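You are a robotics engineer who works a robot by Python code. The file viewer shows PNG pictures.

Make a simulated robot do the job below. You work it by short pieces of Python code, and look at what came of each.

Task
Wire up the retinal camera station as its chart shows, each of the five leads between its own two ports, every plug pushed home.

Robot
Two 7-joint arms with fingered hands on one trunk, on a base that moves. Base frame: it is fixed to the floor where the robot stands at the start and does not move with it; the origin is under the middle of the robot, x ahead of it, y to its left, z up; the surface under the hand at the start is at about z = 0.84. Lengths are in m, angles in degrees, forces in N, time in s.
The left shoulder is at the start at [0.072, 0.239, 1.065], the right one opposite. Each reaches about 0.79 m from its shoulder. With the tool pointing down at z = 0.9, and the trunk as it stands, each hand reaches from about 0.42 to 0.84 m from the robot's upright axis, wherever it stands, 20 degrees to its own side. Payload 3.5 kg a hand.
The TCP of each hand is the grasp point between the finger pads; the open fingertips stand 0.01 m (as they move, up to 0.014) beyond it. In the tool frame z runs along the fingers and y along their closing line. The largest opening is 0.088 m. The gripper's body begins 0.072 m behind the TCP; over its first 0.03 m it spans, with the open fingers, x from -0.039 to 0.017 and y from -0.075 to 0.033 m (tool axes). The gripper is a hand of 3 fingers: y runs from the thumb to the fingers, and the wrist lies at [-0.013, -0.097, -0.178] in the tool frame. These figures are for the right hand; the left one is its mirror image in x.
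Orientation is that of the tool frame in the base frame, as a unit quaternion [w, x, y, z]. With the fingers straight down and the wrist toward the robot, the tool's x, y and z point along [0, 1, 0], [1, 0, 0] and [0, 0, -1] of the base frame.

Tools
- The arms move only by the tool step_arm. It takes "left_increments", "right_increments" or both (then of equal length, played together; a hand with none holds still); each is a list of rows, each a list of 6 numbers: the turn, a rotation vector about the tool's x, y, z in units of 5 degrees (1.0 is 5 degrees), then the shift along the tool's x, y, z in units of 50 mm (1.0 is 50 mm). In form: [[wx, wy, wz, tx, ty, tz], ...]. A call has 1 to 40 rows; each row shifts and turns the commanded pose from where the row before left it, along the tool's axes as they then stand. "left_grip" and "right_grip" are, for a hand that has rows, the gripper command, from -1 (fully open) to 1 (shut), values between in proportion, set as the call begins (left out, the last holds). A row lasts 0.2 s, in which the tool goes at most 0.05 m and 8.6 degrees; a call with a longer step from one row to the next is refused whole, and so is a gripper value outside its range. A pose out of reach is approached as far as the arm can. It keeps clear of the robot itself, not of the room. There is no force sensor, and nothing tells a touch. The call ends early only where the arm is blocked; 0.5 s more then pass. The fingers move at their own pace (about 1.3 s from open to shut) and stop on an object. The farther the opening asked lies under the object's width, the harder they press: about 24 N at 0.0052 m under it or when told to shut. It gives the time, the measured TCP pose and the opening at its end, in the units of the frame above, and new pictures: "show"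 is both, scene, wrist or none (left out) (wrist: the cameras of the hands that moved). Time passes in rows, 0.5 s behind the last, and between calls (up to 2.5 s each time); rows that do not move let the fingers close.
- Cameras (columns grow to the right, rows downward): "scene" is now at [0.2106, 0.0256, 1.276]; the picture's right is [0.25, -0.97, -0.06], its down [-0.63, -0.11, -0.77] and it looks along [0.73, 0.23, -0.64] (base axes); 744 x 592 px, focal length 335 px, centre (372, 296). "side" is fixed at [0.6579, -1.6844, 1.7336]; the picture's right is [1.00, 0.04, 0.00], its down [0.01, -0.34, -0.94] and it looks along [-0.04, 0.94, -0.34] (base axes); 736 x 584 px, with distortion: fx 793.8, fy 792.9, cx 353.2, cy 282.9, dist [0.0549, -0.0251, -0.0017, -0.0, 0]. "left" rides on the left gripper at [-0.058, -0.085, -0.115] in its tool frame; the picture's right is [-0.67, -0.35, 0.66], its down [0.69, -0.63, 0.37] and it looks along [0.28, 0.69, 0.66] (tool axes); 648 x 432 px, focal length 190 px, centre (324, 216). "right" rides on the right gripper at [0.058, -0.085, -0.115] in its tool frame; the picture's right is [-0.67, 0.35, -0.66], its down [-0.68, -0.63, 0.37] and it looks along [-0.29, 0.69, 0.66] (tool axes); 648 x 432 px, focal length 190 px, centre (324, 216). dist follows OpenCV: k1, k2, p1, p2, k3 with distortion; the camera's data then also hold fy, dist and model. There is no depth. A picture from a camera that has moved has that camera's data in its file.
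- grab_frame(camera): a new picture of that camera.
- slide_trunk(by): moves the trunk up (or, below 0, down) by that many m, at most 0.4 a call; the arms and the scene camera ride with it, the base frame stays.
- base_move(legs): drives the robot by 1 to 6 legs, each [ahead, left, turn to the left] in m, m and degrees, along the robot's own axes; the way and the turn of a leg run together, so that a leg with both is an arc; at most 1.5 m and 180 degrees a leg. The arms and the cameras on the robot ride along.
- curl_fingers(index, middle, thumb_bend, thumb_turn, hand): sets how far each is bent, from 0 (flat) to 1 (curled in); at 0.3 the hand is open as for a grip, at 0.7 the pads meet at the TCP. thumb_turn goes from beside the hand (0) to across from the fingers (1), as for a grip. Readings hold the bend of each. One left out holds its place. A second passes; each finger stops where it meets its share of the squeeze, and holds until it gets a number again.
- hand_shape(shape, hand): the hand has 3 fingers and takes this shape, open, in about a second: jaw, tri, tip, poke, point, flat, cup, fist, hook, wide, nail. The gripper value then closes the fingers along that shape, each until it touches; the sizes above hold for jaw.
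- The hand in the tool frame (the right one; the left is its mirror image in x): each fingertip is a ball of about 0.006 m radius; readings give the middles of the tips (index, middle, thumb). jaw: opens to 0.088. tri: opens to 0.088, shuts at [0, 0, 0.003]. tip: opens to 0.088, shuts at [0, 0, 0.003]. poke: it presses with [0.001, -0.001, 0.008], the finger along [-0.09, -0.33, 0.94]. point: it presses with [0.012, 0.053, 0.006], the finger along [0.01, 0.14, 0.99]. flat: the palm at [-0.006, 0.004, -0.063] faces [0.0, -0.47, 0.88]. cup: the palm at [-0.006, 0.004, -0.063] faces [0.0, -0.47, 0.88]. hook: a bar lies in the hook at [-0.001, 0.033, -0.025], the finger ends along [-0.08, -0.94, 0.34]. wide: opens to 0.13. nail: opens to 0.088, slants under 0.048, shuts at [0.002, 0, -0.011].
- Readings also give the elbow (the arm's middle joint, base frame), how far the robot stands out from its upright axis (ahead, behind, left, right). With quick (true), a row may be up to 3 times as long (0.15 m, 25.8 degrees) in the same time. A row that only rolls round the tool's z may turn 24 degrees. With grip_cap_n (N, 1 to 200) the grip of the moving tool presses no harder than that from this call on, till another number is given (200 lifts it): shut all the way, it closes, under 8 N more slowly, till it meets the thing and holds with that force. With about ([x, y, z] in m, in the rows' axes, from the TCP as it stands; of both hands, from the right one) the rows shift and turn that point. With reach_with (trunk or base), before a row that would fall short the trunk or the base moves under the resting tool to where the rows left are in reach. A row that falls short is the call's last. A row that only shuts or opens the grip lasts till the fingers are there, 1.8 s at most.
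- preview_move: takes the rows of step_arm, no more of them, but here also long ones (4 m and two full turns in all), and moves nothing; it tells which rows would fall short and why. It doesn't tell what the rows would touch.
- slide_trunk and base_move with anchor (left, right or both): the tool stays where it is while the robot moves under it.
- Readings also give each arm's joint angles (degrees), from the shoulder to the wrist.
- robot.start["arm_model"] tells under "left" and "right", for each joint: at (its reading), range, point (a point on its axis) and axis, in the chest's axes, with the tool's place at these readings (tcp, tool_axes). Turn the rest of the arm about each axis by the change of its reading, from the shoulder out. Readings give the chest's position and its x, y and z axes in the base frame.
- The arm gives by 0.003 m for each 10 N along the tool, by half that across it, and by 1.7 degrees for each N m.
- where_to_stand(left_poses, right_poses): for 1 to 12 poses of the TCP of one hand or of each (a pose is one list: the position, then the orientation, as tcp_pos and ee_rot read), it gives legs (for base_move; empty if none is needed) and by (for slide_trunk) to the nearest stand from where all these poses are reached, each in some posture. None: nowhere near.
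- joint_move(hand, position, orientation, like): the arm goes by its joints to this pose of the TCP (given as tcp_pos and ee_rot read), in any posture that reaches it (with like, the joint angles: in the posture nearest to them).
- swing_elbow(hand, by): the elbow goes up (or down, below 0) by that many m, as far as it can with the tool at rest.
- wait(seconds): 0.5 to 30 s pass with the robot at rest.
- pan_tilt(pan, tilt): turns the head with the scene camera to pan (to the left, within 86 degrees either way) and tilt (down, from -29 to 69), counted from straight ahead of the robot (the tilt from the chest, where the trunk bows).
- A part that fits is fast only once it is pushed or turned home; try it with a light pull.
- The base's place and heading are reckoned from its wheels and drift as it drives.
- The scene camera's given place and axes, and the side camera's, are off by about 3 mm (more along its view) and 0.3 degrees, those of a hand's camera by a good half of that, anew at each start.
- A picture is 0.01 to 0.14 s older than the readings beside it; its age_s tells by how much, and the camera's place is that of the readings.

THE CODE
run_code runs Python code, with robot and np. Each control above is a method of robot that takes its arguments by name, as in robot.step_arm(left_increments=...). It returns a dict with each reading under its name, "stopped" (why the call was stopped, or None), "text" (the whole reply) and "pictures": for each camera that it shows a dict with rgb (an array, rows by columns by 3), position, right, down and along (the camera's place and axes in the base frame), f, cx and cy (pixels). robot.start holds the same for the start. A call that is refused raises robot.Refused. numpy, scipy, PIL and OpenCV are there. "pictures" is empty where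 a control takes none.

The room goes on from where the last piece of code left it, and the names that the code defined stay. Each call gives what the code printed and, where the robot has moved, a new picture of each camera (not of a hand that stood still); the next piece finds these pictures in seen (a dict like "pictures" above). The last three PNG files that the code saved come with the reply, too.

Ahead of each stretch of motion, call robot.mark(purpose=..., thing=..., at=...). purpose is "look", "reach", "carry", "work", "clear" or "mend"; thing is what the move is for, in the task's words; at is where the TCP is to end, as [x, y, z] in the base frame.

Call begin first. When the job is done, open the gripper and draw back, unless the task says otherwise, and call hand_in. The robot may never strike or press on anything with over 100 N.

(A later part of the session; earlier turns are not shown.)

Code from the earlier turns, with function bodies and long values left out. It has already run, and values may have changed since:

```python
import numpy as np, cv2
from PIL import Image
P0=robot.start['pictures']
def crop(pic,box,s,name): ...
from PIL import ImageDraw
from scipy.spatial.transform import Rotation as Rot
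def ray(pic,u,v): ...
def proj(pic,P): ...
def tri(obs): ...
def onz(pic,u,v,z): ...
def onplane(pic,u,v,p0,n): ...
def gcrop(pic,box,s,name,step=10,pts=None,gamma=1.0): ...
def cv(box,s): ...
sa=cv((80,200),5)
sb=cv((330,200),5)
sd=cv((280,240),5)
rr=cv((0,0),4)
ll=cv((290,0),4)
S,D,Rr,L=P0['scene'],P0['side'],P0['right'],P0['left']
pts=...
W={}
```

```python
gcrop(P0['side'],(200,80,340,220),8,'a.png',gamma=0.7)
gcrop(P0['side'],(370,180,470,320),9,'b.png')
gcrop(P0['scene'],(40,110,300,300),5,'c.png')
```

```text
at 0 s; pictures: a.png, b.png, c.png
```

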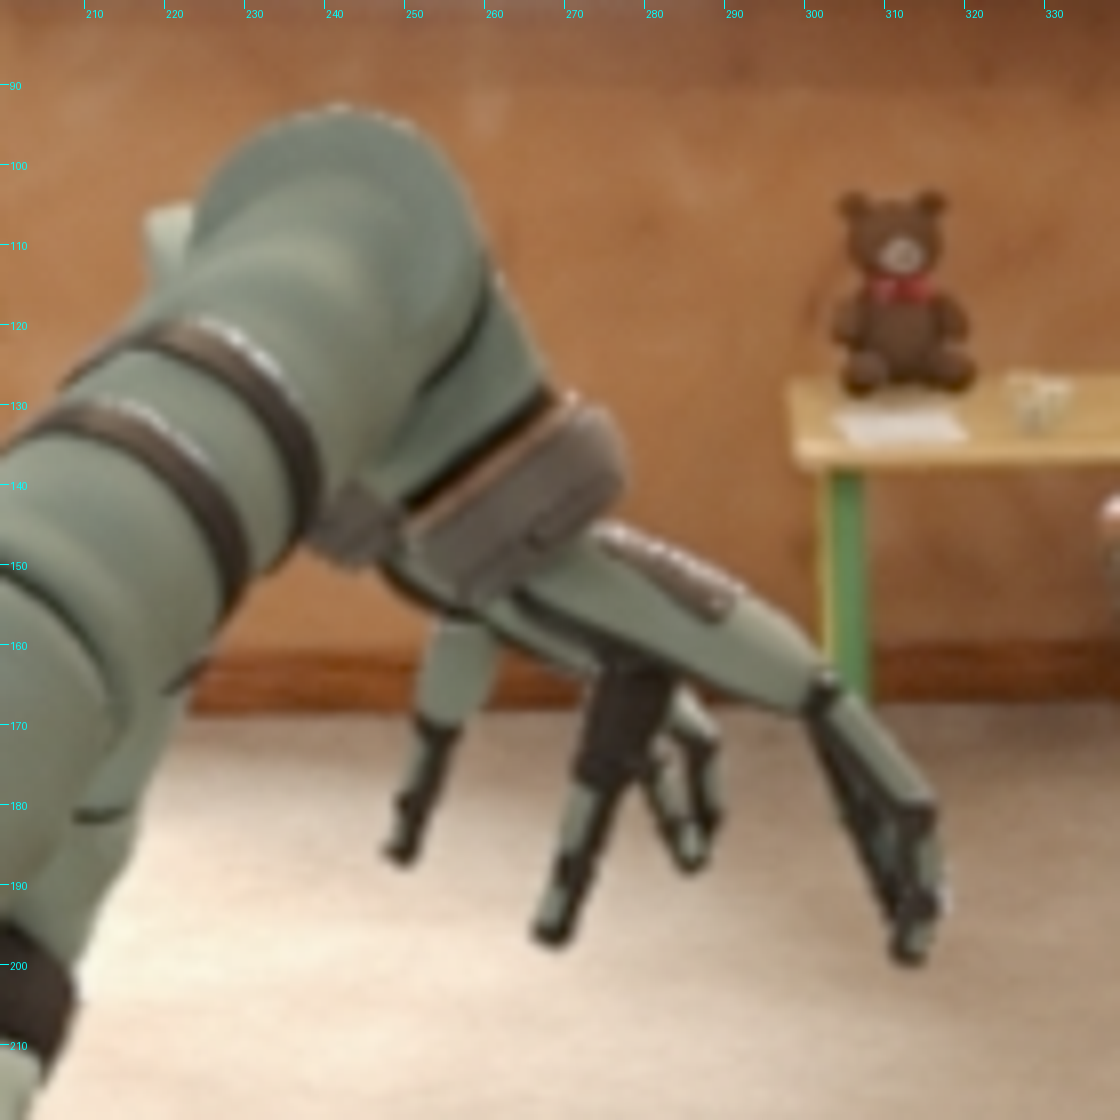

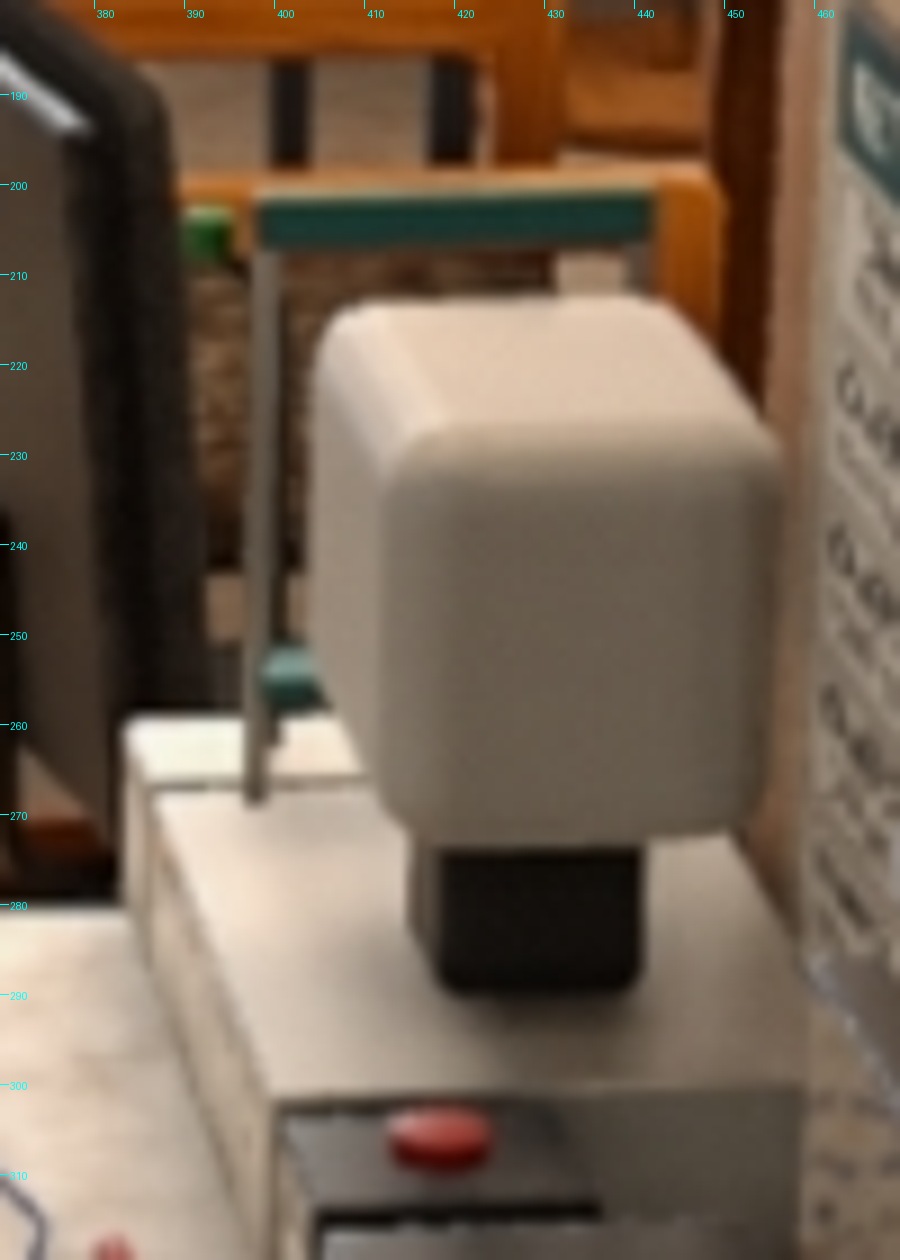

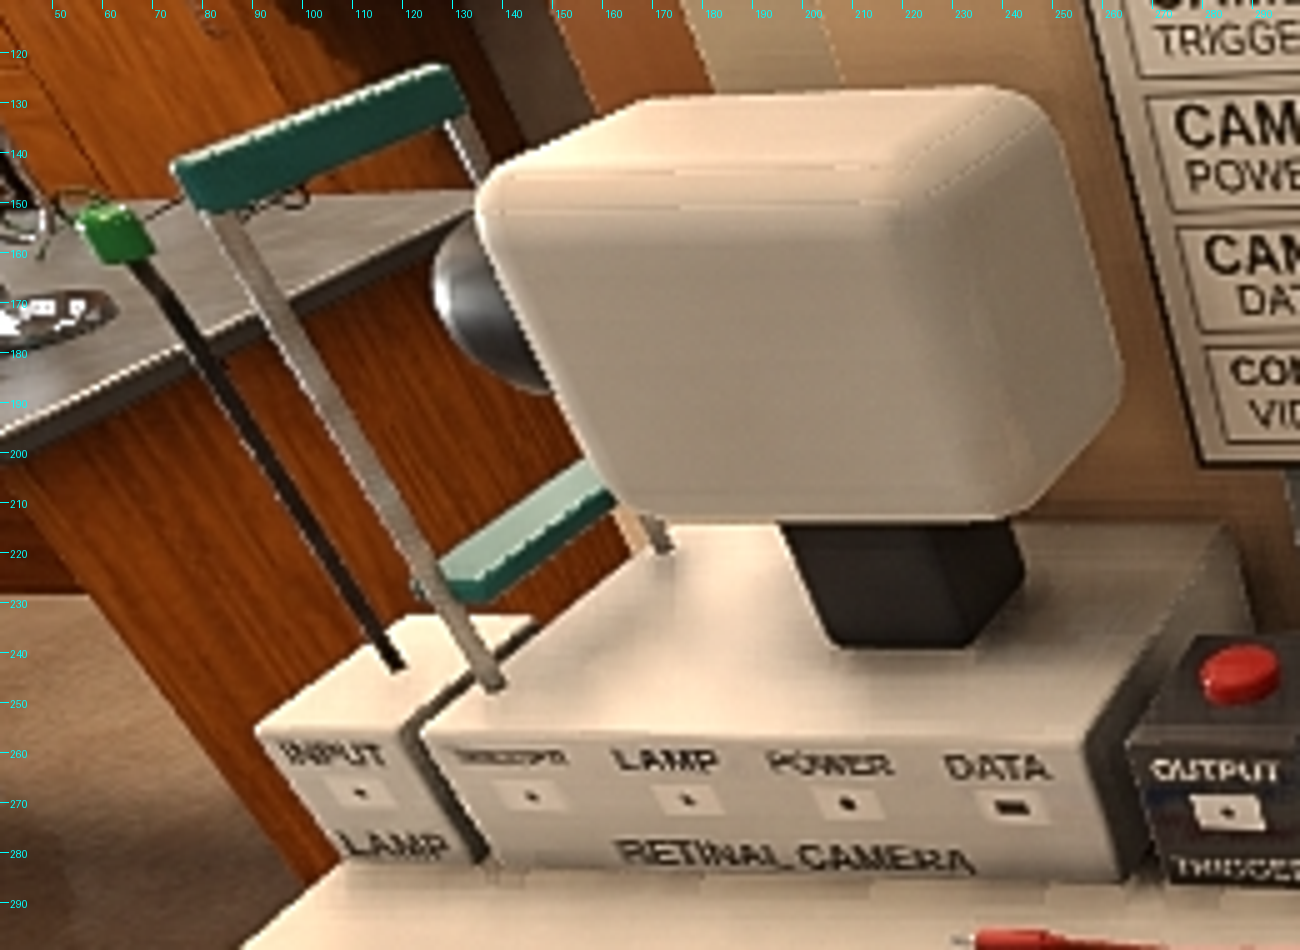

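```python
pp=np.array([W[k] for k in W if k.startswith('p_')])
c=np.polyfit(pp[:,1],pp[:,0],1); ang=np.arctan(-c[0]); print(np.degrees(ang))
n=np.array([np.cos(ang),np.sin(ang),0]); t=np.array([-n[1],n[0],0]); F=np.mean(pp@n); print(n,F,np.round(pp@n-F,4))
def T(p): p=np.array(p); return np.array([p@n-F,p@t,p[2]])
def B(a,s,z): return (a+F)*n+s*t+np.array([0,0,z])
W['p_lamp']=onplane(S,*sa(159,343),F*n,n)
for k in W: print(k,np.round(T(W[k]),4))
c5=cv((40,110),5); d9=cv((370,180),9)
for nm,o in {'lampbulb':[(S,*c5(116,232)),(D,*d9(208,235))],'postfoot':[(S,*c5(494,686)),(D,*d9(256,803))],'posttop':[(S,*c5(215,212)),(D,*d9(266,248))],
 'headFRtop':[(S,*c5(890,205)),(D,*d9(400,470))],'headFRbot':[(S,*c5(985,510)),(D,*d9(395,825))],'headFLtop':[(S,*c5(485,205)),(D,*d9(322,350))],'button':[(S,288,244),(D,418,305.5)],
 'monBL':[(S,*sb(755,52)),(D,*sd(897,510))],'monTR':[(S,626,126),(D,*sd(1005,398))]}.items():
    p,e=tri(o); print(nm,np.round(T(p),3),e)
am=robot.start['arm_model']
def fk(hand,q):
    m=am[hand]; R=np.eye(3); p=np.zeros(3); pts=[];axs=[]
    for i in range(7):
        a=np.array(m['axis'][i]);a/=np.linalg.norm(a); o=np.array(m['point'][i])
        pts.append(R@o+p); axs.append(R@a)
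        Ri=Rot.from_rotvec(a*np.radians(q[i]-m['at'][i])).as_matrix()
        p=R@(o-Ri@o)+p; R=R@Ri
    return R@np.array(m['tcp'])+p, R@np.array(m['tool_axes']).T, np.array(pts),np.array(axs)
Cp=np.array(robot.start['chest position']); CR=np.array(robot.start['chest axes']).T
for h in ['left','right']:
    p,R,pts_,ax=fk(h,am[h]['at']); print(np.round(Cp+CR@p,4),np.round(CR@R,3).tolist(),np.round(Cp+pts_@CR.T,3).tolist())
    print('in tool',np.round((pts_[4:]-p)@R,3).tolist(),np.round(ax[4:]@R,3).tolist())
```

```text
7.345979471863498
[0.99179215 0.12786056 0.        ] 0.7484794123423264 [-0.0015  0.0005  0.0012  0.0001  0.0002 -0.0003 -0.0006  0.0004  0.0006
 -0.0007]
redL [-0.0461  0.3569  0.8455]
blueL [-0.0841  0.5974  0.8431]
yelL [-0.1235  0.4351  0.844 ]
grnL [-0.152   0.3472  0.8436]
blkL [-0.2042  0.3566  0.8439]
redR [-0.0422 -0.2189  0.8465]
blueR [-0.076  -0.0606  0.8463]
yelR [-0.1237  0.0181  0.8468]
grnR [-0.1617 -0.0387  0.8459]
blkR [-0.2431 -0.2014  0.8481]
p_ctrig [-0.0015  0.586   0.8812]
p_clamp [5.000e-04 5.138e-01 8.790e-01]
p_cpow [0.0012 0.4395 0.8781]
p_cdata [1.000e-04 3.646e-01 8.792e-01]
p_trig [2.000e-04 2.699e-01 8.803e-01]
p_pow [-3.000e-04  1.682e-01  8.805e-01]
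p_print [-6.000e-04  5.830e-02  8.819e-01]
p_ccam [ 4.000e-04 -1.260e-02  8.811e-01]
p_video [ 6.000e-04 -8.290e-02  8.803e-01]
p_screen [-7.000e-04 -2.132e-01  8.827e-01]
scr_corner_b [-2.000e-04 -2.707e-01  8.440e-01]
scr_corner_t [-0.0033 -0.2716  0.915 ]
tab_corner [-0.3009 -0.292   0.8394]
p_lamp [0.     0.6756 0.8787]
lampbulb [0.015 0.637 1.114] [array([0.8, 0.9]), array([-0. , -0.5])]
postfoot [0.033 0.612 0.913] [array([0.3, 0.6]), array([ 0.1, -0.4])]
posttop [0.032 0.61  1.116] [array([0.6, 0.8]), array([-0. , -0.4])]
headFRtop [0.037 0.351 1.111] [array([0.1, 0.3]), array([-0. , -0.1])]
headFRbot [0.04  0.356 0.994] [array([0.3, 0.7]), array([ 0.1, -0.4])]
headFLtop [0.036 0.503 1.111] [array([1.6, 2.4]), array([ 0. , -1.4])]
button [0.04  0.267 0.922] [array([-0. , -0.1]), array([-0. ,  0.1])]
monBL [ 0.071 -0.116  0.983] [array([-0. , -0.3]), array([-0.1,  0.3])]
monTR [ 0.067 -0.312  1.122] [array([0.1, 0.5]), array([ 0.1, -0.3])]
[0.324  0.4544 1.2398] [[0.0, 1.0, 0.002], [1.0, -0.0, 0.001], [0.001, 0.002, -1.0]] [[0.081, 0.174, 1.059], [0.071, 0.24, 1.065], [0.074, 0.327, 1.089], [0.096, 0.523, 1.168], [0.139, 0.524, 1.254], [0.227, 0.467, 1.417], [0.26, 0.467, 1.373]]
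in tool [[0.07, -0.185, -0.014], [0.013, -0.097, -0.178], [0.013, -0.064, -0.134]] [[0.292, -0.455, 0.841], [-0.146, -0.983, 0.114], [-0.0, -0.602, -0.799]]
[0.4382 0.0435 1.3127] [[-0.001, 1.0, 0.001], [1.0, 0.001, 0.002], [0.002, 0.001, -1.0]] [[0.081, -0.173, 1.059], [0.095, -0.228, 1.095], [0.136, -0.229, 1.175], [0.237, -0.204, 1.361], [0.277, -0.138, 1.418], [0.341, 0.03, 1.49], [0.374, 0.031, 1.446]]
in tool [[-0.181, -0.161, -0.106], [-0.013, -0.097, -0.178], [-0.013, -0.064, -0.134]] [[0.867, 0.332, -0.371], [0.808, 0.052, 0.587], [0.0, 0.602, 0.799]]
at 0 s; pictures: none, as the robot has not moved
```

```python
from scipy.optimize import least_squares
up=np.array([0,0,1.])
def toolR(hand,pdir,lean=15,roll=0):
    # plug axis pdir (horizontal), plug points along -x (right) or +x (left); lean: fingers slant toward the plug's tip
    pdir=np.array(pdir,float); pdir/=np.linalg.norm(pdir)
    z0=-up+ (up@pdir)*pdir; z0/=np.linalg.norm(z0)
    l=np.radians(lean); z=np.cos(l)*z0+np.sin(l)*pdir; f=np.cos(l)*pdir-np.sin(l)*z0
    x=-f if hand=='right' else f
    R=np.array([x,np.cross(z,x),z]).T
    return Rot.from_rotvec(pdir*np.radians(roll)).as_matrix()@R
def quat(R): q=Rot.from_matrix(R).as_quat(); return [q[3],q[0],q[1],q[2]]
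def Rq(q): return Rot.from_quat([q[1],q[2],q[3],q[0]]).as_matrix()
def ik(hand,p,R,q0,Cp,CR,w=0.002,qref=None):
    rg=np.array(am[hand]['range']); pc=CR.T@(p-Cp); Rc=CR.T@R
    qref=np.array(q0) if qref is None else np.array(qref)
    def res(q):
        a,b,_,_=fk(hand,q)
        return np.r_[(a-pc)*10,Rot.from_matrix(b@Rc.T).as_rotvec()*2,w*np.radians(q-qref)]
    r=least_squares(res,np.clip(q0,rg[:,0]+1,rg[:,1]-1),bounds=(rg[:,0],rg[:,1]),x_scale=30,max_nfev=60)
    return r.x,np.linalg.norm(r.fun[:6]),Cp+fk(hand,r.x)[2]@CR.T
def chest_at(a,s):
    Rz=Rot.from_euler('z',ang).as_matrix(); o=B(a,s,0)
    return o+Rz@(Cp-[0.0028,0.0028,0]),Rz@CR
rng=np.random.default_rng(0)
C1,R1=chest_at(-0.60,0.22)
for hand,p,R in [('left',B(-.046,.357,.85),toolR('left',t)),('left',B(-.02,.586,.885),toolR('left',n)),('right',B(-.046,0.0,.85),toolR('right',-t)),('right',B(-.02,.27,.885),toolR('right',n))]:
    rg=np.array(am[hand]['range']); print(hand)
    for i in range(10):
        q,e,pt=ik(hand,p,R,rng.uniform(rg[:,0],rg[:,1]),C1,R1,qref=rg.mean(1),w=0.01)
        if e<0.01: print(np.round(q),np.round(e,4),np.round(T(pt[3]),3))
```

```text
left
[ 132.   43. -130.  110. -134.   64.  -97.] 0.0006 [-0.238  0.505  1.227]
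[ 131.   44. -128.  110. -135.   66.  -99.] 0.0007 [-0.236  0.511  1.221]
[ 141.   34. -142.  110. -126.   50.  -86.] 0.0002 [-0.25   0.454  1.257]
[  49.  -23.   10.  109.   -0. -119.   25.] 0.0002 [-0.361  0.313  0.838]
left
[ 76.  81. -63.  75. -71.  80.  64.] 0.0002 [-0.339  0.71   1.082]
[ 76.  81. -63.  75. -71.  80.  64.] 0.0002 [-0.339  0.71   1.082]
[ 76.  81. -63.  75. -71.  80.  64.] 0.0002 [-0.339  0.71   1.082]
[  54.   64.  -14.   74.  134. -107.  -49.] 0.0003 [-0.331  0.691  0.984]
[  54.   64.  -14.   74.  134. -107.  -49.] 0.0003 [-0.331  0.691  0.984]
[ 76.  81. -63.  75. -71.  80.  64.] 0.0002 [-0.339  0.71   1.082]
[122.  25. 139.  74.  51. 115. -19.] 0.0005 [-0.208  0.464  1.166]
right
[  50.  -20.   22.  114.    5. -119.   13.] 0.0002 [-0.348  0.103  0.836]
right
[ 80.  26. -44.  81.  96. -84. -11.] 0.0002 [-0.213 -0.051  0.976]
[ 80.  26. -44.  81.  96. -84. -11.] 0.0002 [-0.213 -0.051  0.976]
[ 72. -23.  23.  80. 138. 133.  56.] 0.0001 [-0.298  0.144  0.912]
[ 80.  26. -44.  81.  96. -84. -11.] 0.0002 [-0.213 -0.051  0.976]
[ 138.   23. -141.   81. -142.  -27.  -98.] 0.0001 [-0.239  0.036  1.232]
[ 92.  35. -65.  81. 105. -64. -14.] 0.0019 [-0.202 -0.073  1.044]
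at 0 s; pictures: none, as the robot has not moved
```

```python
def fkb(hand,Q):
    m=am[hand]; N=len(Q); R=np.tile(np.eye(3),(N,1,1)); p=np.zeros((N,3)); pts=[];axs=[]
    for i in range(7):
        a=np.array(m['axis'][i]);a/=np.linalg.norm(a); o=np.array(m['point'][i])
        pts.append(R@o+p); axs.append(R@a)
        Ri=Rot.from_rotvec(a[None]*np.radians(Q[:,i:i+1]-m['at'][i])).as_matrix()
        p=np.einsum('nij,nj->ni',R,o-Ri@o)+p; R=R@Ri
    return R@np.array(m['tcp'])+p, R@np.array(m['tool_axes']).T, np.stack(pts,1),np.stack(axs,1)
def ikb(hand,p,R,Cp,CR,N=400,Q=None,it=60):
    rg=np.array(am[hand]['range']); pc=CR.T@(p-Cp); Rc=CR.T@R
    if Q is None: Q=rng.uniform(rg[:,0],rg[:,1],(N,7))
    for k in range(it):
        a,b,pt,ax=fkb(hand,Q)
        e=np.c_[(pc-a),0.25*Rot.from_matrix(Rc@b.transpose(0,2,1)).as_rotvec()]
        J=np.concatenate([np.cross(ax,a[:,None]-pt),0.25*ax],2).transpose(0,2,1)
        dq=np.einsum('nji,nj->ni',J,np.linalg.solve(J@J.transpose(0,2,1)+1e-4*np.eye(6),e[...,None])[...,0])
        dq=np.degrees(dq); dq/=np.maximum(1,np.abs(dq).max(1,keepdims=True)/25)
        Q=np.clip(Q+dq,rg[:,0],rg[:,1])
    ok=np.linalg.norm(e,axis=1)<1e-3
    return Q[ok],Cp+pt[ok]@CR.T
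def showfam(hand,p,R,Cp,CR):
    Q,pt=ikb(hand,p,R,Cp,CR); rg=np.array(am[hand]['range'])
    for sg in (1,-1):
        m=(Q[:,5]*sg>0); q=Q[m]; e=pt[m][:,3]
        o=np.argsort(e[:,2]); last=-9
        for i in o:
            if e[i,2]-last>0.035:
                last=e[i,2]; print('  ',np.round(q[i]).astype(int),'elbow',np.round(T(e[i]),3),'margin',int(np.minimum(q[i]-rg[:,0],rg[:,1]-q[i]).min()))
        print('   --')
for nm,hand,p,R in [('pick','left',B(-.046,.357,.85),toolR('left',t)),('pick','left',B(-.084,.6,.85),toolR('left',t)),('ins','left',B(-.02,.586,.885),toolR('left',n)),('ins','left',B(-.02,.365,.885),toolR('left',n))]:
    print(nm,hand,T(p)); showfam(hand,p,R,C1,R1)
```

```text
pick left [-0.046  0.357  0.85 ]
   [ 48  -5  -5 109 104 136 130] elbow [-0.333  0.394  0.822] margin 17
   [ 55  22 -26 109 128 146 154] elbow [-0.284  0.515  0.864] margin 18
   [ 61  32 -35 110 144 140 170] elbow [-0.266  0.552  0.902] margin 1
   [  68   41  -47  110  161  131 -172] elbow [-0.251  0.578  0.949] margin 0
   [  95   53  -81  111 -164  104 -134] elbow [-0.229  0.592  1.079] margin 0
   [ 105   54  -94  111 -155   95 -124] elbow [-0.227  0.581  1.121] margin 8
   [ 117   51 -110  111 -146   82 -113] elbow [-0.229  0.557  1.169] margin 18
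   [ 126   47 -122  111 -138   72 -104] elbow [-0.233  0.529  1.205] margin 25
   [ 139   36 -140  110 -127   53  -88] elbow [-0.248  0.463  1.253] margin 6
   --
   [  48   -7   -3  109   23 -134   48] elbow [-0.337  0.384  0.822] margin 15
   [  55   22  -26  109   64 -146   90] elbow [-0.284  0.515  0.864] margin 18
   [  60   32  -35  110   72 -141   98] elbow [-0.267  0.55   0.9  ] margin 23
   [  66   39  -44  110   76 -134  103] elbow [-0.255  0.573  0.937] margin 30
   [  73   45  -53  110   79 -126  106] elbow [-0.245  0.587  0.975] margin 33
   [  80   49  -62  111   80 -119  108] elbow [-0.238  0.594  1.011] margin 33
   [  89   52  -74  111   81 -110  110] elbow [-0.232  0.595  1.055] margin 33
   [103  54 -92 111  82 -96 112] elbow [-0.228  0.583  1.115] margin 33
   [ 116   52 -109  111   82  -83  114] elbow [-0.228  0.558  1.167] margin 33
   [ 128   46 -124  110   81  -70  116] elbow [-0.234  0.523  1.211] margin 23
   [ 140   35 -141  110   80  -51  120] elbow [-0.249  0.458  1.256] margin 5
   --
pick left [-0.084  0.6    0.85 ]
   [ 38  14  26 119 131 135 108] elbow [-0.359  0.518  0.805] margin 24
   [ 58 -11  53 120 113 124  82] elbow [-0.306  0.378  0.848] margin 12
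   [ 72 -18  70 121 110 113  74] elbow [-0.283  0.331  0.896] margin 4
   [ 85 -21  85 121 110 104  69] elbow [-0.267  0.304  0.944] margin 2
   [  33   75  -16  119 -164   94 -171] elbow [-0.411  0.734  0.989] margin 0
   [  38   82  -25  119 -158   87 -162] elbow [-0.409  0.74   1.026] margin 5
   [  47   89  -38  120 -154   80 -154] elbow [-0.406  0.742  1.062] margin 10
   [  67   94  -64  121 -150   71 -144] elbow [-0.398  0.736  1.104] margin 14
   [ -66  127   62  112 -142   57 -132] elbow [-0.392  0.706  1.16 ] margin 0
   [135   5 147 119 120  53  41] elbow [-0.239  0.346  1.201] margin 0
   [ -31  147   13  114 -139   32  -99] elbow [-0.357  0.628  1.244] margin 0
   --
   [  40   11   28  119   49 -135   26] elbow [-0.354  0.503  0.805] margin 24
   [  56   -9   50  120   22 -126   -8] elbow [-0.31   0.387  0.841] margin 13
   [  67  -16   64  121    9 -117  -25] elbow [-0.291  0.344  0.879] margin 6
   [  29   59   -2  119   71 -109   60] elbow [-0.409  0.703  0.915] margin 25
   [  30   68   -9  119   72 -102   63] elbow [-0.411  0.722  0.952] margin 25
   [ 96 -20  98 121 -12 -95 -57] elbow [-0.256  0.291  0.988] margin 2
   [ 38  83 -26 119  72 -86  69] elbow [-0.409  0.741  1.029] margin 24
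   [113 -15 118 120 -22 -81 -76] elbow [-0.242  0.288  1.066] margin 7
   [ 66  94 -62 120  70 -72  75] elbow [-0.399  0.737  1.102] margin 23
   [ 101   95 -104  121   66  -62   80] elbow [-0.388  0.724  1.147] margin 23
   [ 125   91 -133  120   61  -55   85] elbow [-0.375  0.707  1.183] margin 13
   [-36 139  23 114  64 -40  89] elbow [-0.369  0.659  1.222] margin 7
   --
ins left [-0.02   0.586  0.885]
   [ 57  35  26  74 163 164  17] elbow [-0.283  0.595  0.911] margin 0
   [  52   54    1   74 -136  123   55] elbow [-0.318  0.665  0.949] margin 27
   [  54   64  -15   74 -114  107   63] elbow [-0.331  0.691  0.985] margin 50
   [ 60  74 -34  74 -93  93  66] elbow [-0.338  0.707  1.029] margin 69
   [ 71  80 -56  75 -76  82  65] elbow [-0.34   0.71   1.071] margin 66
   [ 86  83 -79  75 -61  75  62] elbow [-0.336  0.706  1.106] margin 63
   [ 105   82 -109   75  -44   68   55] elbow [-0.328  0.692  1.146] margin 37
   [ 121   77 -136   74  -24   65   44] elbow [-0.314  0.669  1.181] margin 11
   --
   [  57   35   26   74  132 -164  -15] elbow [-0.283  0.595  0.911] margin 0
   [  52   53    2   74  128 -124  -39] elbow [-0.317  0.662  0.946] margin 35
   [  54   64  -14   74  134 -107  -49] elbow [-0.331  0.69   0.983] margin 30
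   [ 59  73 -32  74 141 -94 -57] elbow [-0.338  0.706  1.025] margin 22
   [ 103   12  105   75   17 -164  -79] elbow [-0.196  0.433  1.06 ] margin 0
   [ 82  83 -74  75 158 -76 -74] elbow [-0.337  0.707  1.099] margin 5
   [ 118   20  130   75  -39 -125 -117] elbow [-0.201  0.45   1.141] margin 16
   [ 126   30  147   74  -67 -105 -127] elbow [-0.217  0.483  1.188] margin 0
   --
ins left [-0.02   0.365  0.885]
   [ 60   9  15  92 156 155  44] elbow [-0.27   0.459  0.871] margin 7
   [  59   36  -12   92 -144  112   89] elbow [-0.272  0.577  0.912] margin 19
   [  63   48  -27   92 -124   94  100] elbow [-0.272  0.618  0.956] margin 39
   [  69   55  -40   93 -111   82  105] elbow [-0.271  0.638  0.995] margin 51
   [108 -23 101  94  74 148 -15] elbow [-0.262  0.265  1.04 ] margin 0
   [ 87  66 -69  93 -86  60 108] elbow [-0.27   0.651  1.076] margin 50
   [126 -16 129  93  75 121  -7] elbow [-0.258  0.269  1.121] margin 7
   [133  -9 141  93  73 109  -4] elbow [-0.256  0.284  1.16 ] margin 6
   [ 123   62 -124   93  -31   35   85] elbow [-0.264  0.603  1.196] margin 23
   [ 136   52 -147   93   10   35   54] elbow [-0.26   0.548  1.241] margin 0
   --
   [  60    9   16   92  108 -155   -4] elbow [-0.27   0.457  0.871] margin 8
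   [  59   35  -12   92  109 -112  -18] elbow [-0.272  0.576  0.911] margin 51
   [ 63  47 -26  92 112 -95 -23] elbow [-0.272  0.616  0.953] margin 51
   [ 68  55 -38  93 116 -83 -27] elbow [-0.271  0.636  0.991] margin 48
   [ 75  60 -51  93 120 -73 -32] elbow [-0.271  0.647  1.028] margin 44
   [ 84  65 -66  93 125 -62 -38] elbow [-0.27   0.651  1.067] margin 38
   [ 123  -18  123   93  -15 -127  -99] elbow [-0.259  0.265  1.102] margin 5
   [107  67 -98  94 142 -45 -54] elbow [-0.267  0.636  1.143] margin 22
   [ 136   -5  147   93  -45 -102 -119] elbow [-0.256  0.296  1.18 ] margin 0
   [ 133   55 -141   93 -164  -33 -100] elbow [-0.261  0.566  1.23 ] margin 0
   --
at 0 s; pictures: none, as the robot has not moved
```

```python
def best(hand,p,R,Cp,CR,ez=1.0):
    Q0=np.array([75,45,-50,100,95,-100,40])+rng.normal(0,1,(150,7))*[25,25,35,15,25,25,60]
    Q,pt=ikb(hand,p,R,Cp,CR,Q=np.clip(Q0,np.array(am[hand]['range'])[:,0],np.array(am[hand]['range'])[:,1]),it=40); rg=np.array(am[hand]['range'])
    m=(Q[:,5]<0)&(Q[:,2]<10)&(Q[:,4]>0)
    if not m.any(): return None
    Q=Q[m];pt=pt[m]; i=np.argmin(np.abs(pt[:,3,2]-ez)); q=Q[i]
    return np.round(q).astype(int),np.round(T(pt[i,3]),3),int(np.minimum(q-rg[:,0],rg[:,1]-q).min())
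jobs={(-.60,0.06):[('right','p',-.042,-.219),('right','i',-.02,.27),('right','p',-.076,-.06),('right','i',-.02,-.013),('right','p',-.16,-.04),('right','i',-.02,-.213),('left','p',-.15,.14),('left','i',-.02,-.083)],
(-.60,0.38):[('left','p',-.046,.357),('left','i',-.02,.586),('left','p',-.084,.597),('left','i',-.02,.365),('left','p',-.124,.435),('left','i',-.02,.676),('right','p',-.12,.27),('right','i',-.02,.514),('left','p',-.204,.357),('left','i',-.02,.44),('right','p',-.22,-.03),('right','i',-.02,.168)]}
for st,js in jobs.items():
    C1,R1=chest_at(*st); print(st)
    for h,k,a,s in js:
        R=toolR(h,n if k=='i' else (t if h=='left' else -t))
        print(h,k,a,s,best(h,B(a,s,.85 if k=='p' else .885),R,C1,R1))
for z in (0.15,0.25,0.35): print(z,np.round(onz(Rr,163,387,z),3),np.round(onz(Rr,85,346,z),3),np.round(onz(L,568,301,z),3),np.round(onz(L,600,282,z),3))
print(tri([(S,493,573),(L,566,202)]), T(onz(S,493,573,0)),T(onz(S,207,536,0)))
```

```text
(-0.6, 0.06)
right p -0.042 -0.219 (array([  61,   66,  -44,  115,   73, -104,   84]), array([-0.317, -0.41 ,  1.001]), 29)
right i -0.02 0.27 (array([ 92,  -7, -30,  44,  76, -81, -20]), array([-0.239, -0.039,  1.   ]), 16)
right p -0.076 -0.06 (array([  79,   46,  -62,  115,   85, -128,  118]), array([-0.234, -0.306,  1.001]), 28)
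right i -0.02 -0.013 (array([ 76,  48, -47,  92, 109, -77, -20]), array([-0.241, -0.32 ,  1.001]), 52)
right p -0.16 -0.04 (array([  80,   43,  -67,  130,  104, -151,  149]), array([-0.227, -0.291,  1.   ]), 12)
right i -0.02 -0.213 (array([ 60,  65, -29,  86, 129, -90, -42]), array([-0.317, -0.409,  0.999]), 35)
left p -0.15 0.14 (array([  82,   40,  -67,  126,  103, -150,  147]), array([-0.221,  0.391,  0.999]), 14)
left i -0.02 -0.083 (array([ 89,  13, -49,  66,  92, -77, -12]), array([-0.207,  0.249,  1.   ]), 36)
(-0.6, 0.38)
left p -0.046 0.357 (array([  88,   20,  -65,   89,   82, -129,  117]), array([-0.205,  0.603,  0.999]), 34)
left i -0.02 0.586 (array([ 65,  61, -36,  91, 123, -84, -36]), array([-0.295,  0.826,  1.   ]), 41)
left p -0.084 0.597 (array([  66,   62,  -51,  124,   79, -118,  102]), array([-0.295,  0.826,  0.999]), 20)
left i -0.02 0.365 (array([ 82,  36, -51,  86, 102, -77, -14]), array([-0.215,  0.692,  1.   ]), 58)
left p -0.124 0.435 (array([  83,   36,  -67,  118,   98, -145,  140]), array([-0.214,  0.687,  1.   ]), 19)
left i -0.02 0.676 (array([ 58,  66, -26,  84, 131, -93, -45]), array([-0.324,  0.85 ,  0.998]), 32)
right p -0.12 0.27 (array([  79,   45,  -64,  124,   93, -139,  132]), array([-0.232,  0.018,  1.001]), 20)
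right i -0.02 0.514 (array([ 89,  14, -49,  67,  93, -77, -11]), array([-0.207,  0.181,  1.   ]), 37)
left p -0.204 0.357 (array([  96,   21,  -78,  118,  119, -156,  172]), array([-0.198,  0.591,  1.037]), 0)
left i -0.02 0.44 (array([ 77,  46, -47,  91, 108, -78, -19]), array([-0.238,  0.749,  0.999]), 52)
right p -0.22 -0.03 (array([ 141,  131, -147,  143,   59,  -71,   68]), array([-0.55 , -0.151,  1.091]), 0)
right i -0.02 0.168 (array([ 64,  61, -34,  91, 123, -85, -35]), array([-0.296, -0.07 ,  0.997]), 41)
0.15 [ 0.219 -0.17   0.15 ] [0.228 0.171 0.15 ] [0.218 0.204 0.15 ] [0.222 0.087 0.15 ]
0.25 [ 0.23  -0.148  0.25 ] [0.239 0.166 0.25 ] [0.22  0.221 0.25 ] [0.223 0.113 0.25 ]
0.35 [ 0.241 -0.127  0.35 ] [0.249 0.161 0.35 ] [0.222 0.237 0.35 ] [0.225 0.139 0.35 ]
(array([ 0.52538538, -0.19938754, -0.06745169]), [array([ 0.2, -1.8]), array([0.9, 0.6])]) [-0.27137863 -0.25051882  0.        ] [-0.27555145  0.6545442   0.        ]
at 0 s; pictures: none, as the robot has not moved
```

```python
JA=[('left','p',-.046,.357),('left','i',-.02,.586),('left','p',-.084,.597),('left','i',-.02,.365),('left','p',-.124,.435),('left','i',-.02,.676),('right','p',-.11,.27),('right','i',-.02,.514),('right','p',-.05,.03),('right','i',-.02,.27)]
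JB=[('right','p',-.076,-.06),('right','i',-.02,-.013),('right','p',-.16,-.04),('right','i',-.02,-.213),('left','p',-.15,.14),('left','i',-.02,-.083)]
JC=[('left','p',-.204,.357),('left','i',-.02,.44),('right','p',-.21,-.03),('right','i',-.02,.168)]
for st,js in [((-.63,.39),JA),((-.64,-0.03),JB),((-.67,.27),JC)]:
    C1,R1=chest_at(*st); print(st)
    for h,k,a,s in js:
        R=toolR(h,n if k=='i' else (t if h=='left' else -t))
        print(h,k,a,s,best(h,B(a,s,.85 if k=='p' else .885),R,C1,R1))
print(T(onz(L,270,365,0)),T(onz(S,10,330,0)))
```

```text
(-0.63, 0.39)
left p -0.046 0.357 (array([  89,   17,  -63,   79,   76, -122,  108]), array([-0.236,  0.594,  1.   ]), 39)
left i -0.02 0.586 (array([ 70,  57, -38,  82, 123, -86, -38]), array([-0.303,  0.813,  1.001]), 41)
left p -0.084 0.597 (array([  69,   59,  -53,  117,   77, -114,   98]), array([-0.309,  0.819,  1.   ]), 27)
left i -0.02 0.365 (array([ 84,  31, -48,  75, 103, -78, -20]), array([-0.239,  0.674,  1.   ]), 53)
left p -0.124 0.435 (array([  84,   34,  -66,  111,   91, -138,  130]), array([-0.241,  0.687,  1.001]), 26)
left i -0.02 0.676 (array([ 64,  61, -30,  75, 130, -94, -47]), array([-0.327,  0.838,  1.   ]), 34)
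right p -0.11 0.27 (array([  79,   46,  -62,  116,   85, -129,  119]), array([-0.264,  0.023,  1.   ]), 27)
right i -0.02 0.514 (array([ 89,  11, -43,  57,  93, -80, -19]), array([-0.239,  0.206,  1.   ]), 34)
right p -0.05 0.03 (array([ 52,  71, -34, 106,  71, -92,  65]), array([-0.38 , -0.102,  0.998]), 37)
right i -0.02 0.27 (array([ 75,  49, -43,  84, 115, -81, -30]), array([-0.276,  0.001,  1.   ]), 49)
(-0.64, -0.03)
right p -0.076 -0.06 (array([  86,   29,  -64,   95,   81, -126,  114]), array([-0.246, -0.303,  1.001]), 38)
right i -0.02 -0.013 (array([ 84,  30, -47,  72, 104, -79, -22]), array([-0.248, -0.313,  1.001]), 52)
right p -0.16 -0.04 (array([  87,   27,  -68,  109,   98, -146,  142]), array([-0.245, -0.292,  1.001]), 18)
right i -0.02 -0.213 (array([ 72,  54, -39,  80, 121, -85, -37]), array([-0.302, -0.443,  1.001]), 43)
left p -0.15 0.14 (array([  72,   56,  -57,  127,   85, -129,  118]), array([-0.308,  0.386,  0.999]), 16)
left i -0.02 -0.083 (array([ 86,  24, -47,  68, 101, -79, -21]), array([-0.245,  0.22 ,  1.   ]), 47)
(-0.67, 0.27)
left p -0.204 0.357 (array([  81,   42,  -66,  124,   98, -145,  140]), array([-0.294,  0.609,  1.   ]), 19)
left i -0.02 0.44 (array([ 75,  47, -37,  69, 120, -89, -40]), array([-0.312,  0.647,  1.   ]), 44)
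right p -0.21 -0.03 (array([  43,   76,  -30,  136,   76, -110,   93]), array([-0.455, -0.241,  1.   ]), 8)
right i -0.02 0.168 (array([ 79,  41, -42,  69, 114, -85, -35]), array([-0.294, -0.074,  1.001]), 50)
[0.30013769 2.07766028 0.        ] [0.55889319 2.33668827 0.        ]
at 0 s; pictures: none, as the robot has not moved
```

```python
LOG=[]  # (readings, pictures)
def leg_to(a,s,cur,head=None):
    x,y,h=cur; h=np.radians(h); head=ang if head is None else head
    d=B(a,s,0)[:2]-[x,y]; dth=head-h; m=h+dth/2
    k=1 if abs(dth)<1e-6 else (dth/2)/np.sin(dth/2)
    return [float(k*(d[0]*np.cos(m)+d[1]*np.sin(m))),float(k*(-d[0]*np.sin(m)+d[1]*np.cos(m))),float(np.degrees(dth))]
leg=leg_to(-.63,.39,robot.start['robot x, y, heading']); print(leg)
robot.mark(purpose='reach',thing='red lead, left plug',at=B(-.046,.357,.85).tolist())
r=robot.base_move(legs=[leg]); print(r['text'])
```

```text
[0.0903401612953834, 0.39444415825518137, 7.345979471863498]
clock: 3.2
left_tcp_pos: [0.3284, 0.9061, 1.2364]
left_ee_rot: [0.0, 0.659, 0.752, -0.001]
left_grip_width: 0.088
left_shape: jaw
left_bend: [0.3, 0.3, 0.3, 0.97]
left_fingertips: [[-0.0045, 0.0487, 0.0019], [0.0089, 0.05, 0.0031], [0.0002, -0.0501, 0.0011]]
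left_joint angles: [-34.9, 104.7, 111.3, 92.8, 164.5, -149.9, 80.4]
left_elbow: [0.0931, 0.9437, 1.1648]
right_tcp_pos: [0.4965, 0.515, 1.3101]
right_ee_rot: [-0.002, 0.658, 0.753, -0.002]
right_grip_width: 0.0878
right_shape: jaw
right_bend: [0.3, 0.3, 0.3, 0.97]
right_fingertips: [[0.0052, 0.0492, 0.0016], [-0.0094, 0.0498, 0.0028], [-0.0007, -0.0501, 0.0009]]
right_joint angles: [166.1, 34.7, -94.0, 61.9, -103.3, 117.6, -158.9]
right_elbow: [0.3239, 0.2373, 1.3605]
trunk travel left (down, up): [-0.15, 0.305]
robot x, y, heading: [0.0621, 0.4115, 7.4]
stands out: [0.506, 0.234, 0.586, 0.285]
chest position: [0.1098, 0.4207, 1.0675]
chest axes: [[0.9615, 0.1261, -0.2443], [-0.1305, 0.9914, -0.0019], [0.242, 0.0337, 0.9697]]
head pan, tilt: [14.7, 26.2]
at 3 s; pictures: scene, right, left, side
```

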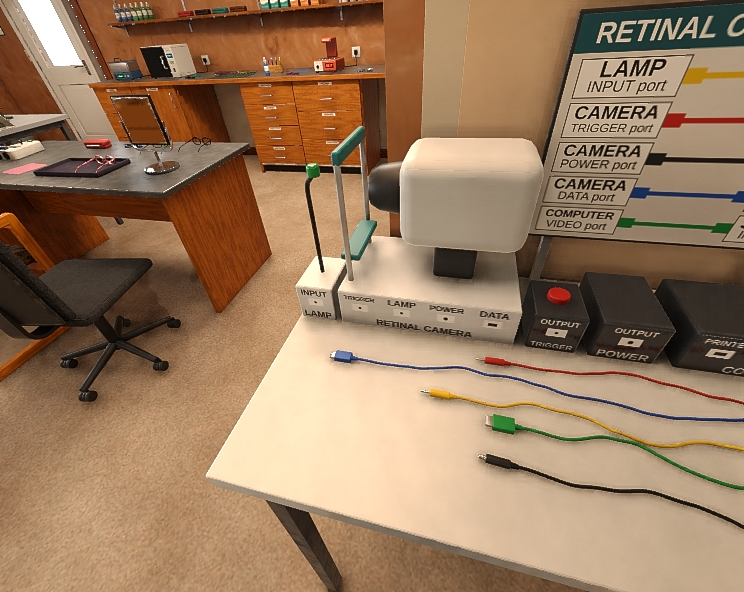

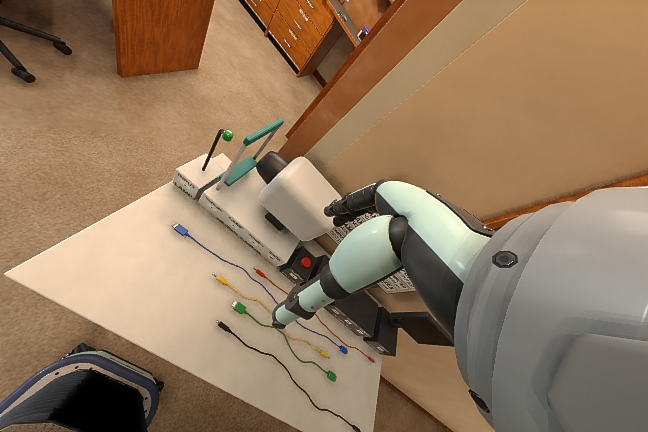

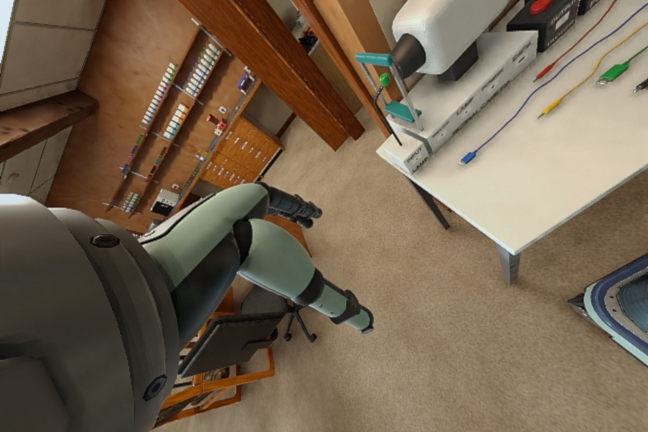

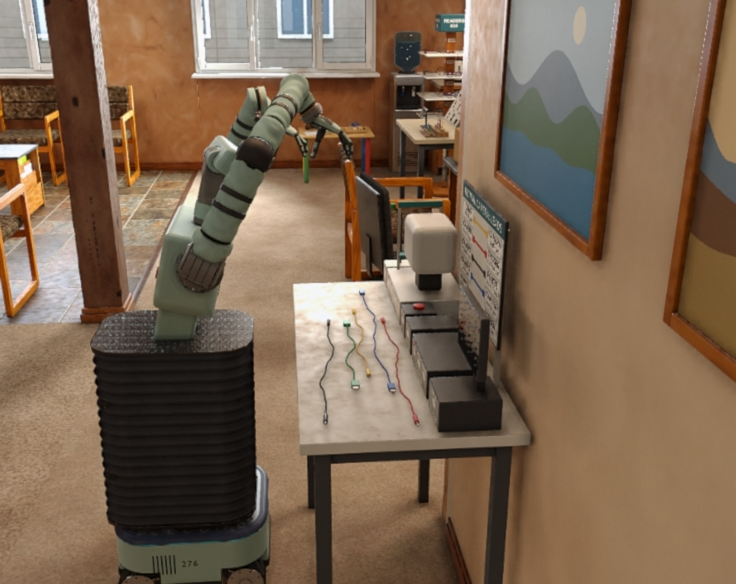

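```python
P1=dict(seen); r1=r
gcrop(P1['scene'],(290,270,530,370),6,'a.png',pts=list(W.values()))
gcrop(P1['scene'],(410,340,550,480),9,'b.png',pts=list(W.values()))
gcrop(P1['left'],(370,0,648,180),5,'c.png',pts=list(W.values()))
for h in ['left','right']:
  for rr_,pp_ in [(robot.start,P0),(r1,P1)]:
    R=Rq(rr_[h+'_ee_rot']); p=pp_[h]
    print(h,np.round(R.T@(p['position']-rr_[h+'_tcp_pos']),4),np.round(R.T@p['right'],4),np.round(R.T@p['down'],4),np.round(R.T@p['along'],4))
print(r1['left_ee_rot'],r1['left_tcp_pos'],type(r1['left_tcp_pos']),P1['scene']['position'],T(P1['scene']['position']))
```

```text
left [-0.0563 -0.0844 -0.1163] [-0.6699 -0.3475  0.6562] [ 0.6855 -0.629   0.3667] [0.2852 0.6954 0.6595]
left [-0.0559 -0.0848 -0.1155] [-0.6703 -0.3498  0.6544] [ 0.6859 -0.6287  0.3664] [0.2832 0.6945 0.6615]
right [ 0.0581 -0.0842 -0.1155] [-0.6713  0.3503 -0.6531] [-0.6855 -0.6286  0.3675] [-0.2818  0.6944  0.662 ]
right [ 0.0589 -0.0846 -0.1141] [-0.6691  0.3463 -0.6574] [-0.6853 -0.6298  0.3656] [-0.2874  0.6953  0.6588]
[0.0, 0.659, 0.752, -0.001] [0.3284, 0.9061, 1.2364] <class 'list'> [0.2698 0.4645 1.276 ] [-0.42150266  0.42619068  1.276     ]
at 3 s; pictures: a.png, b.png, c.png
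```

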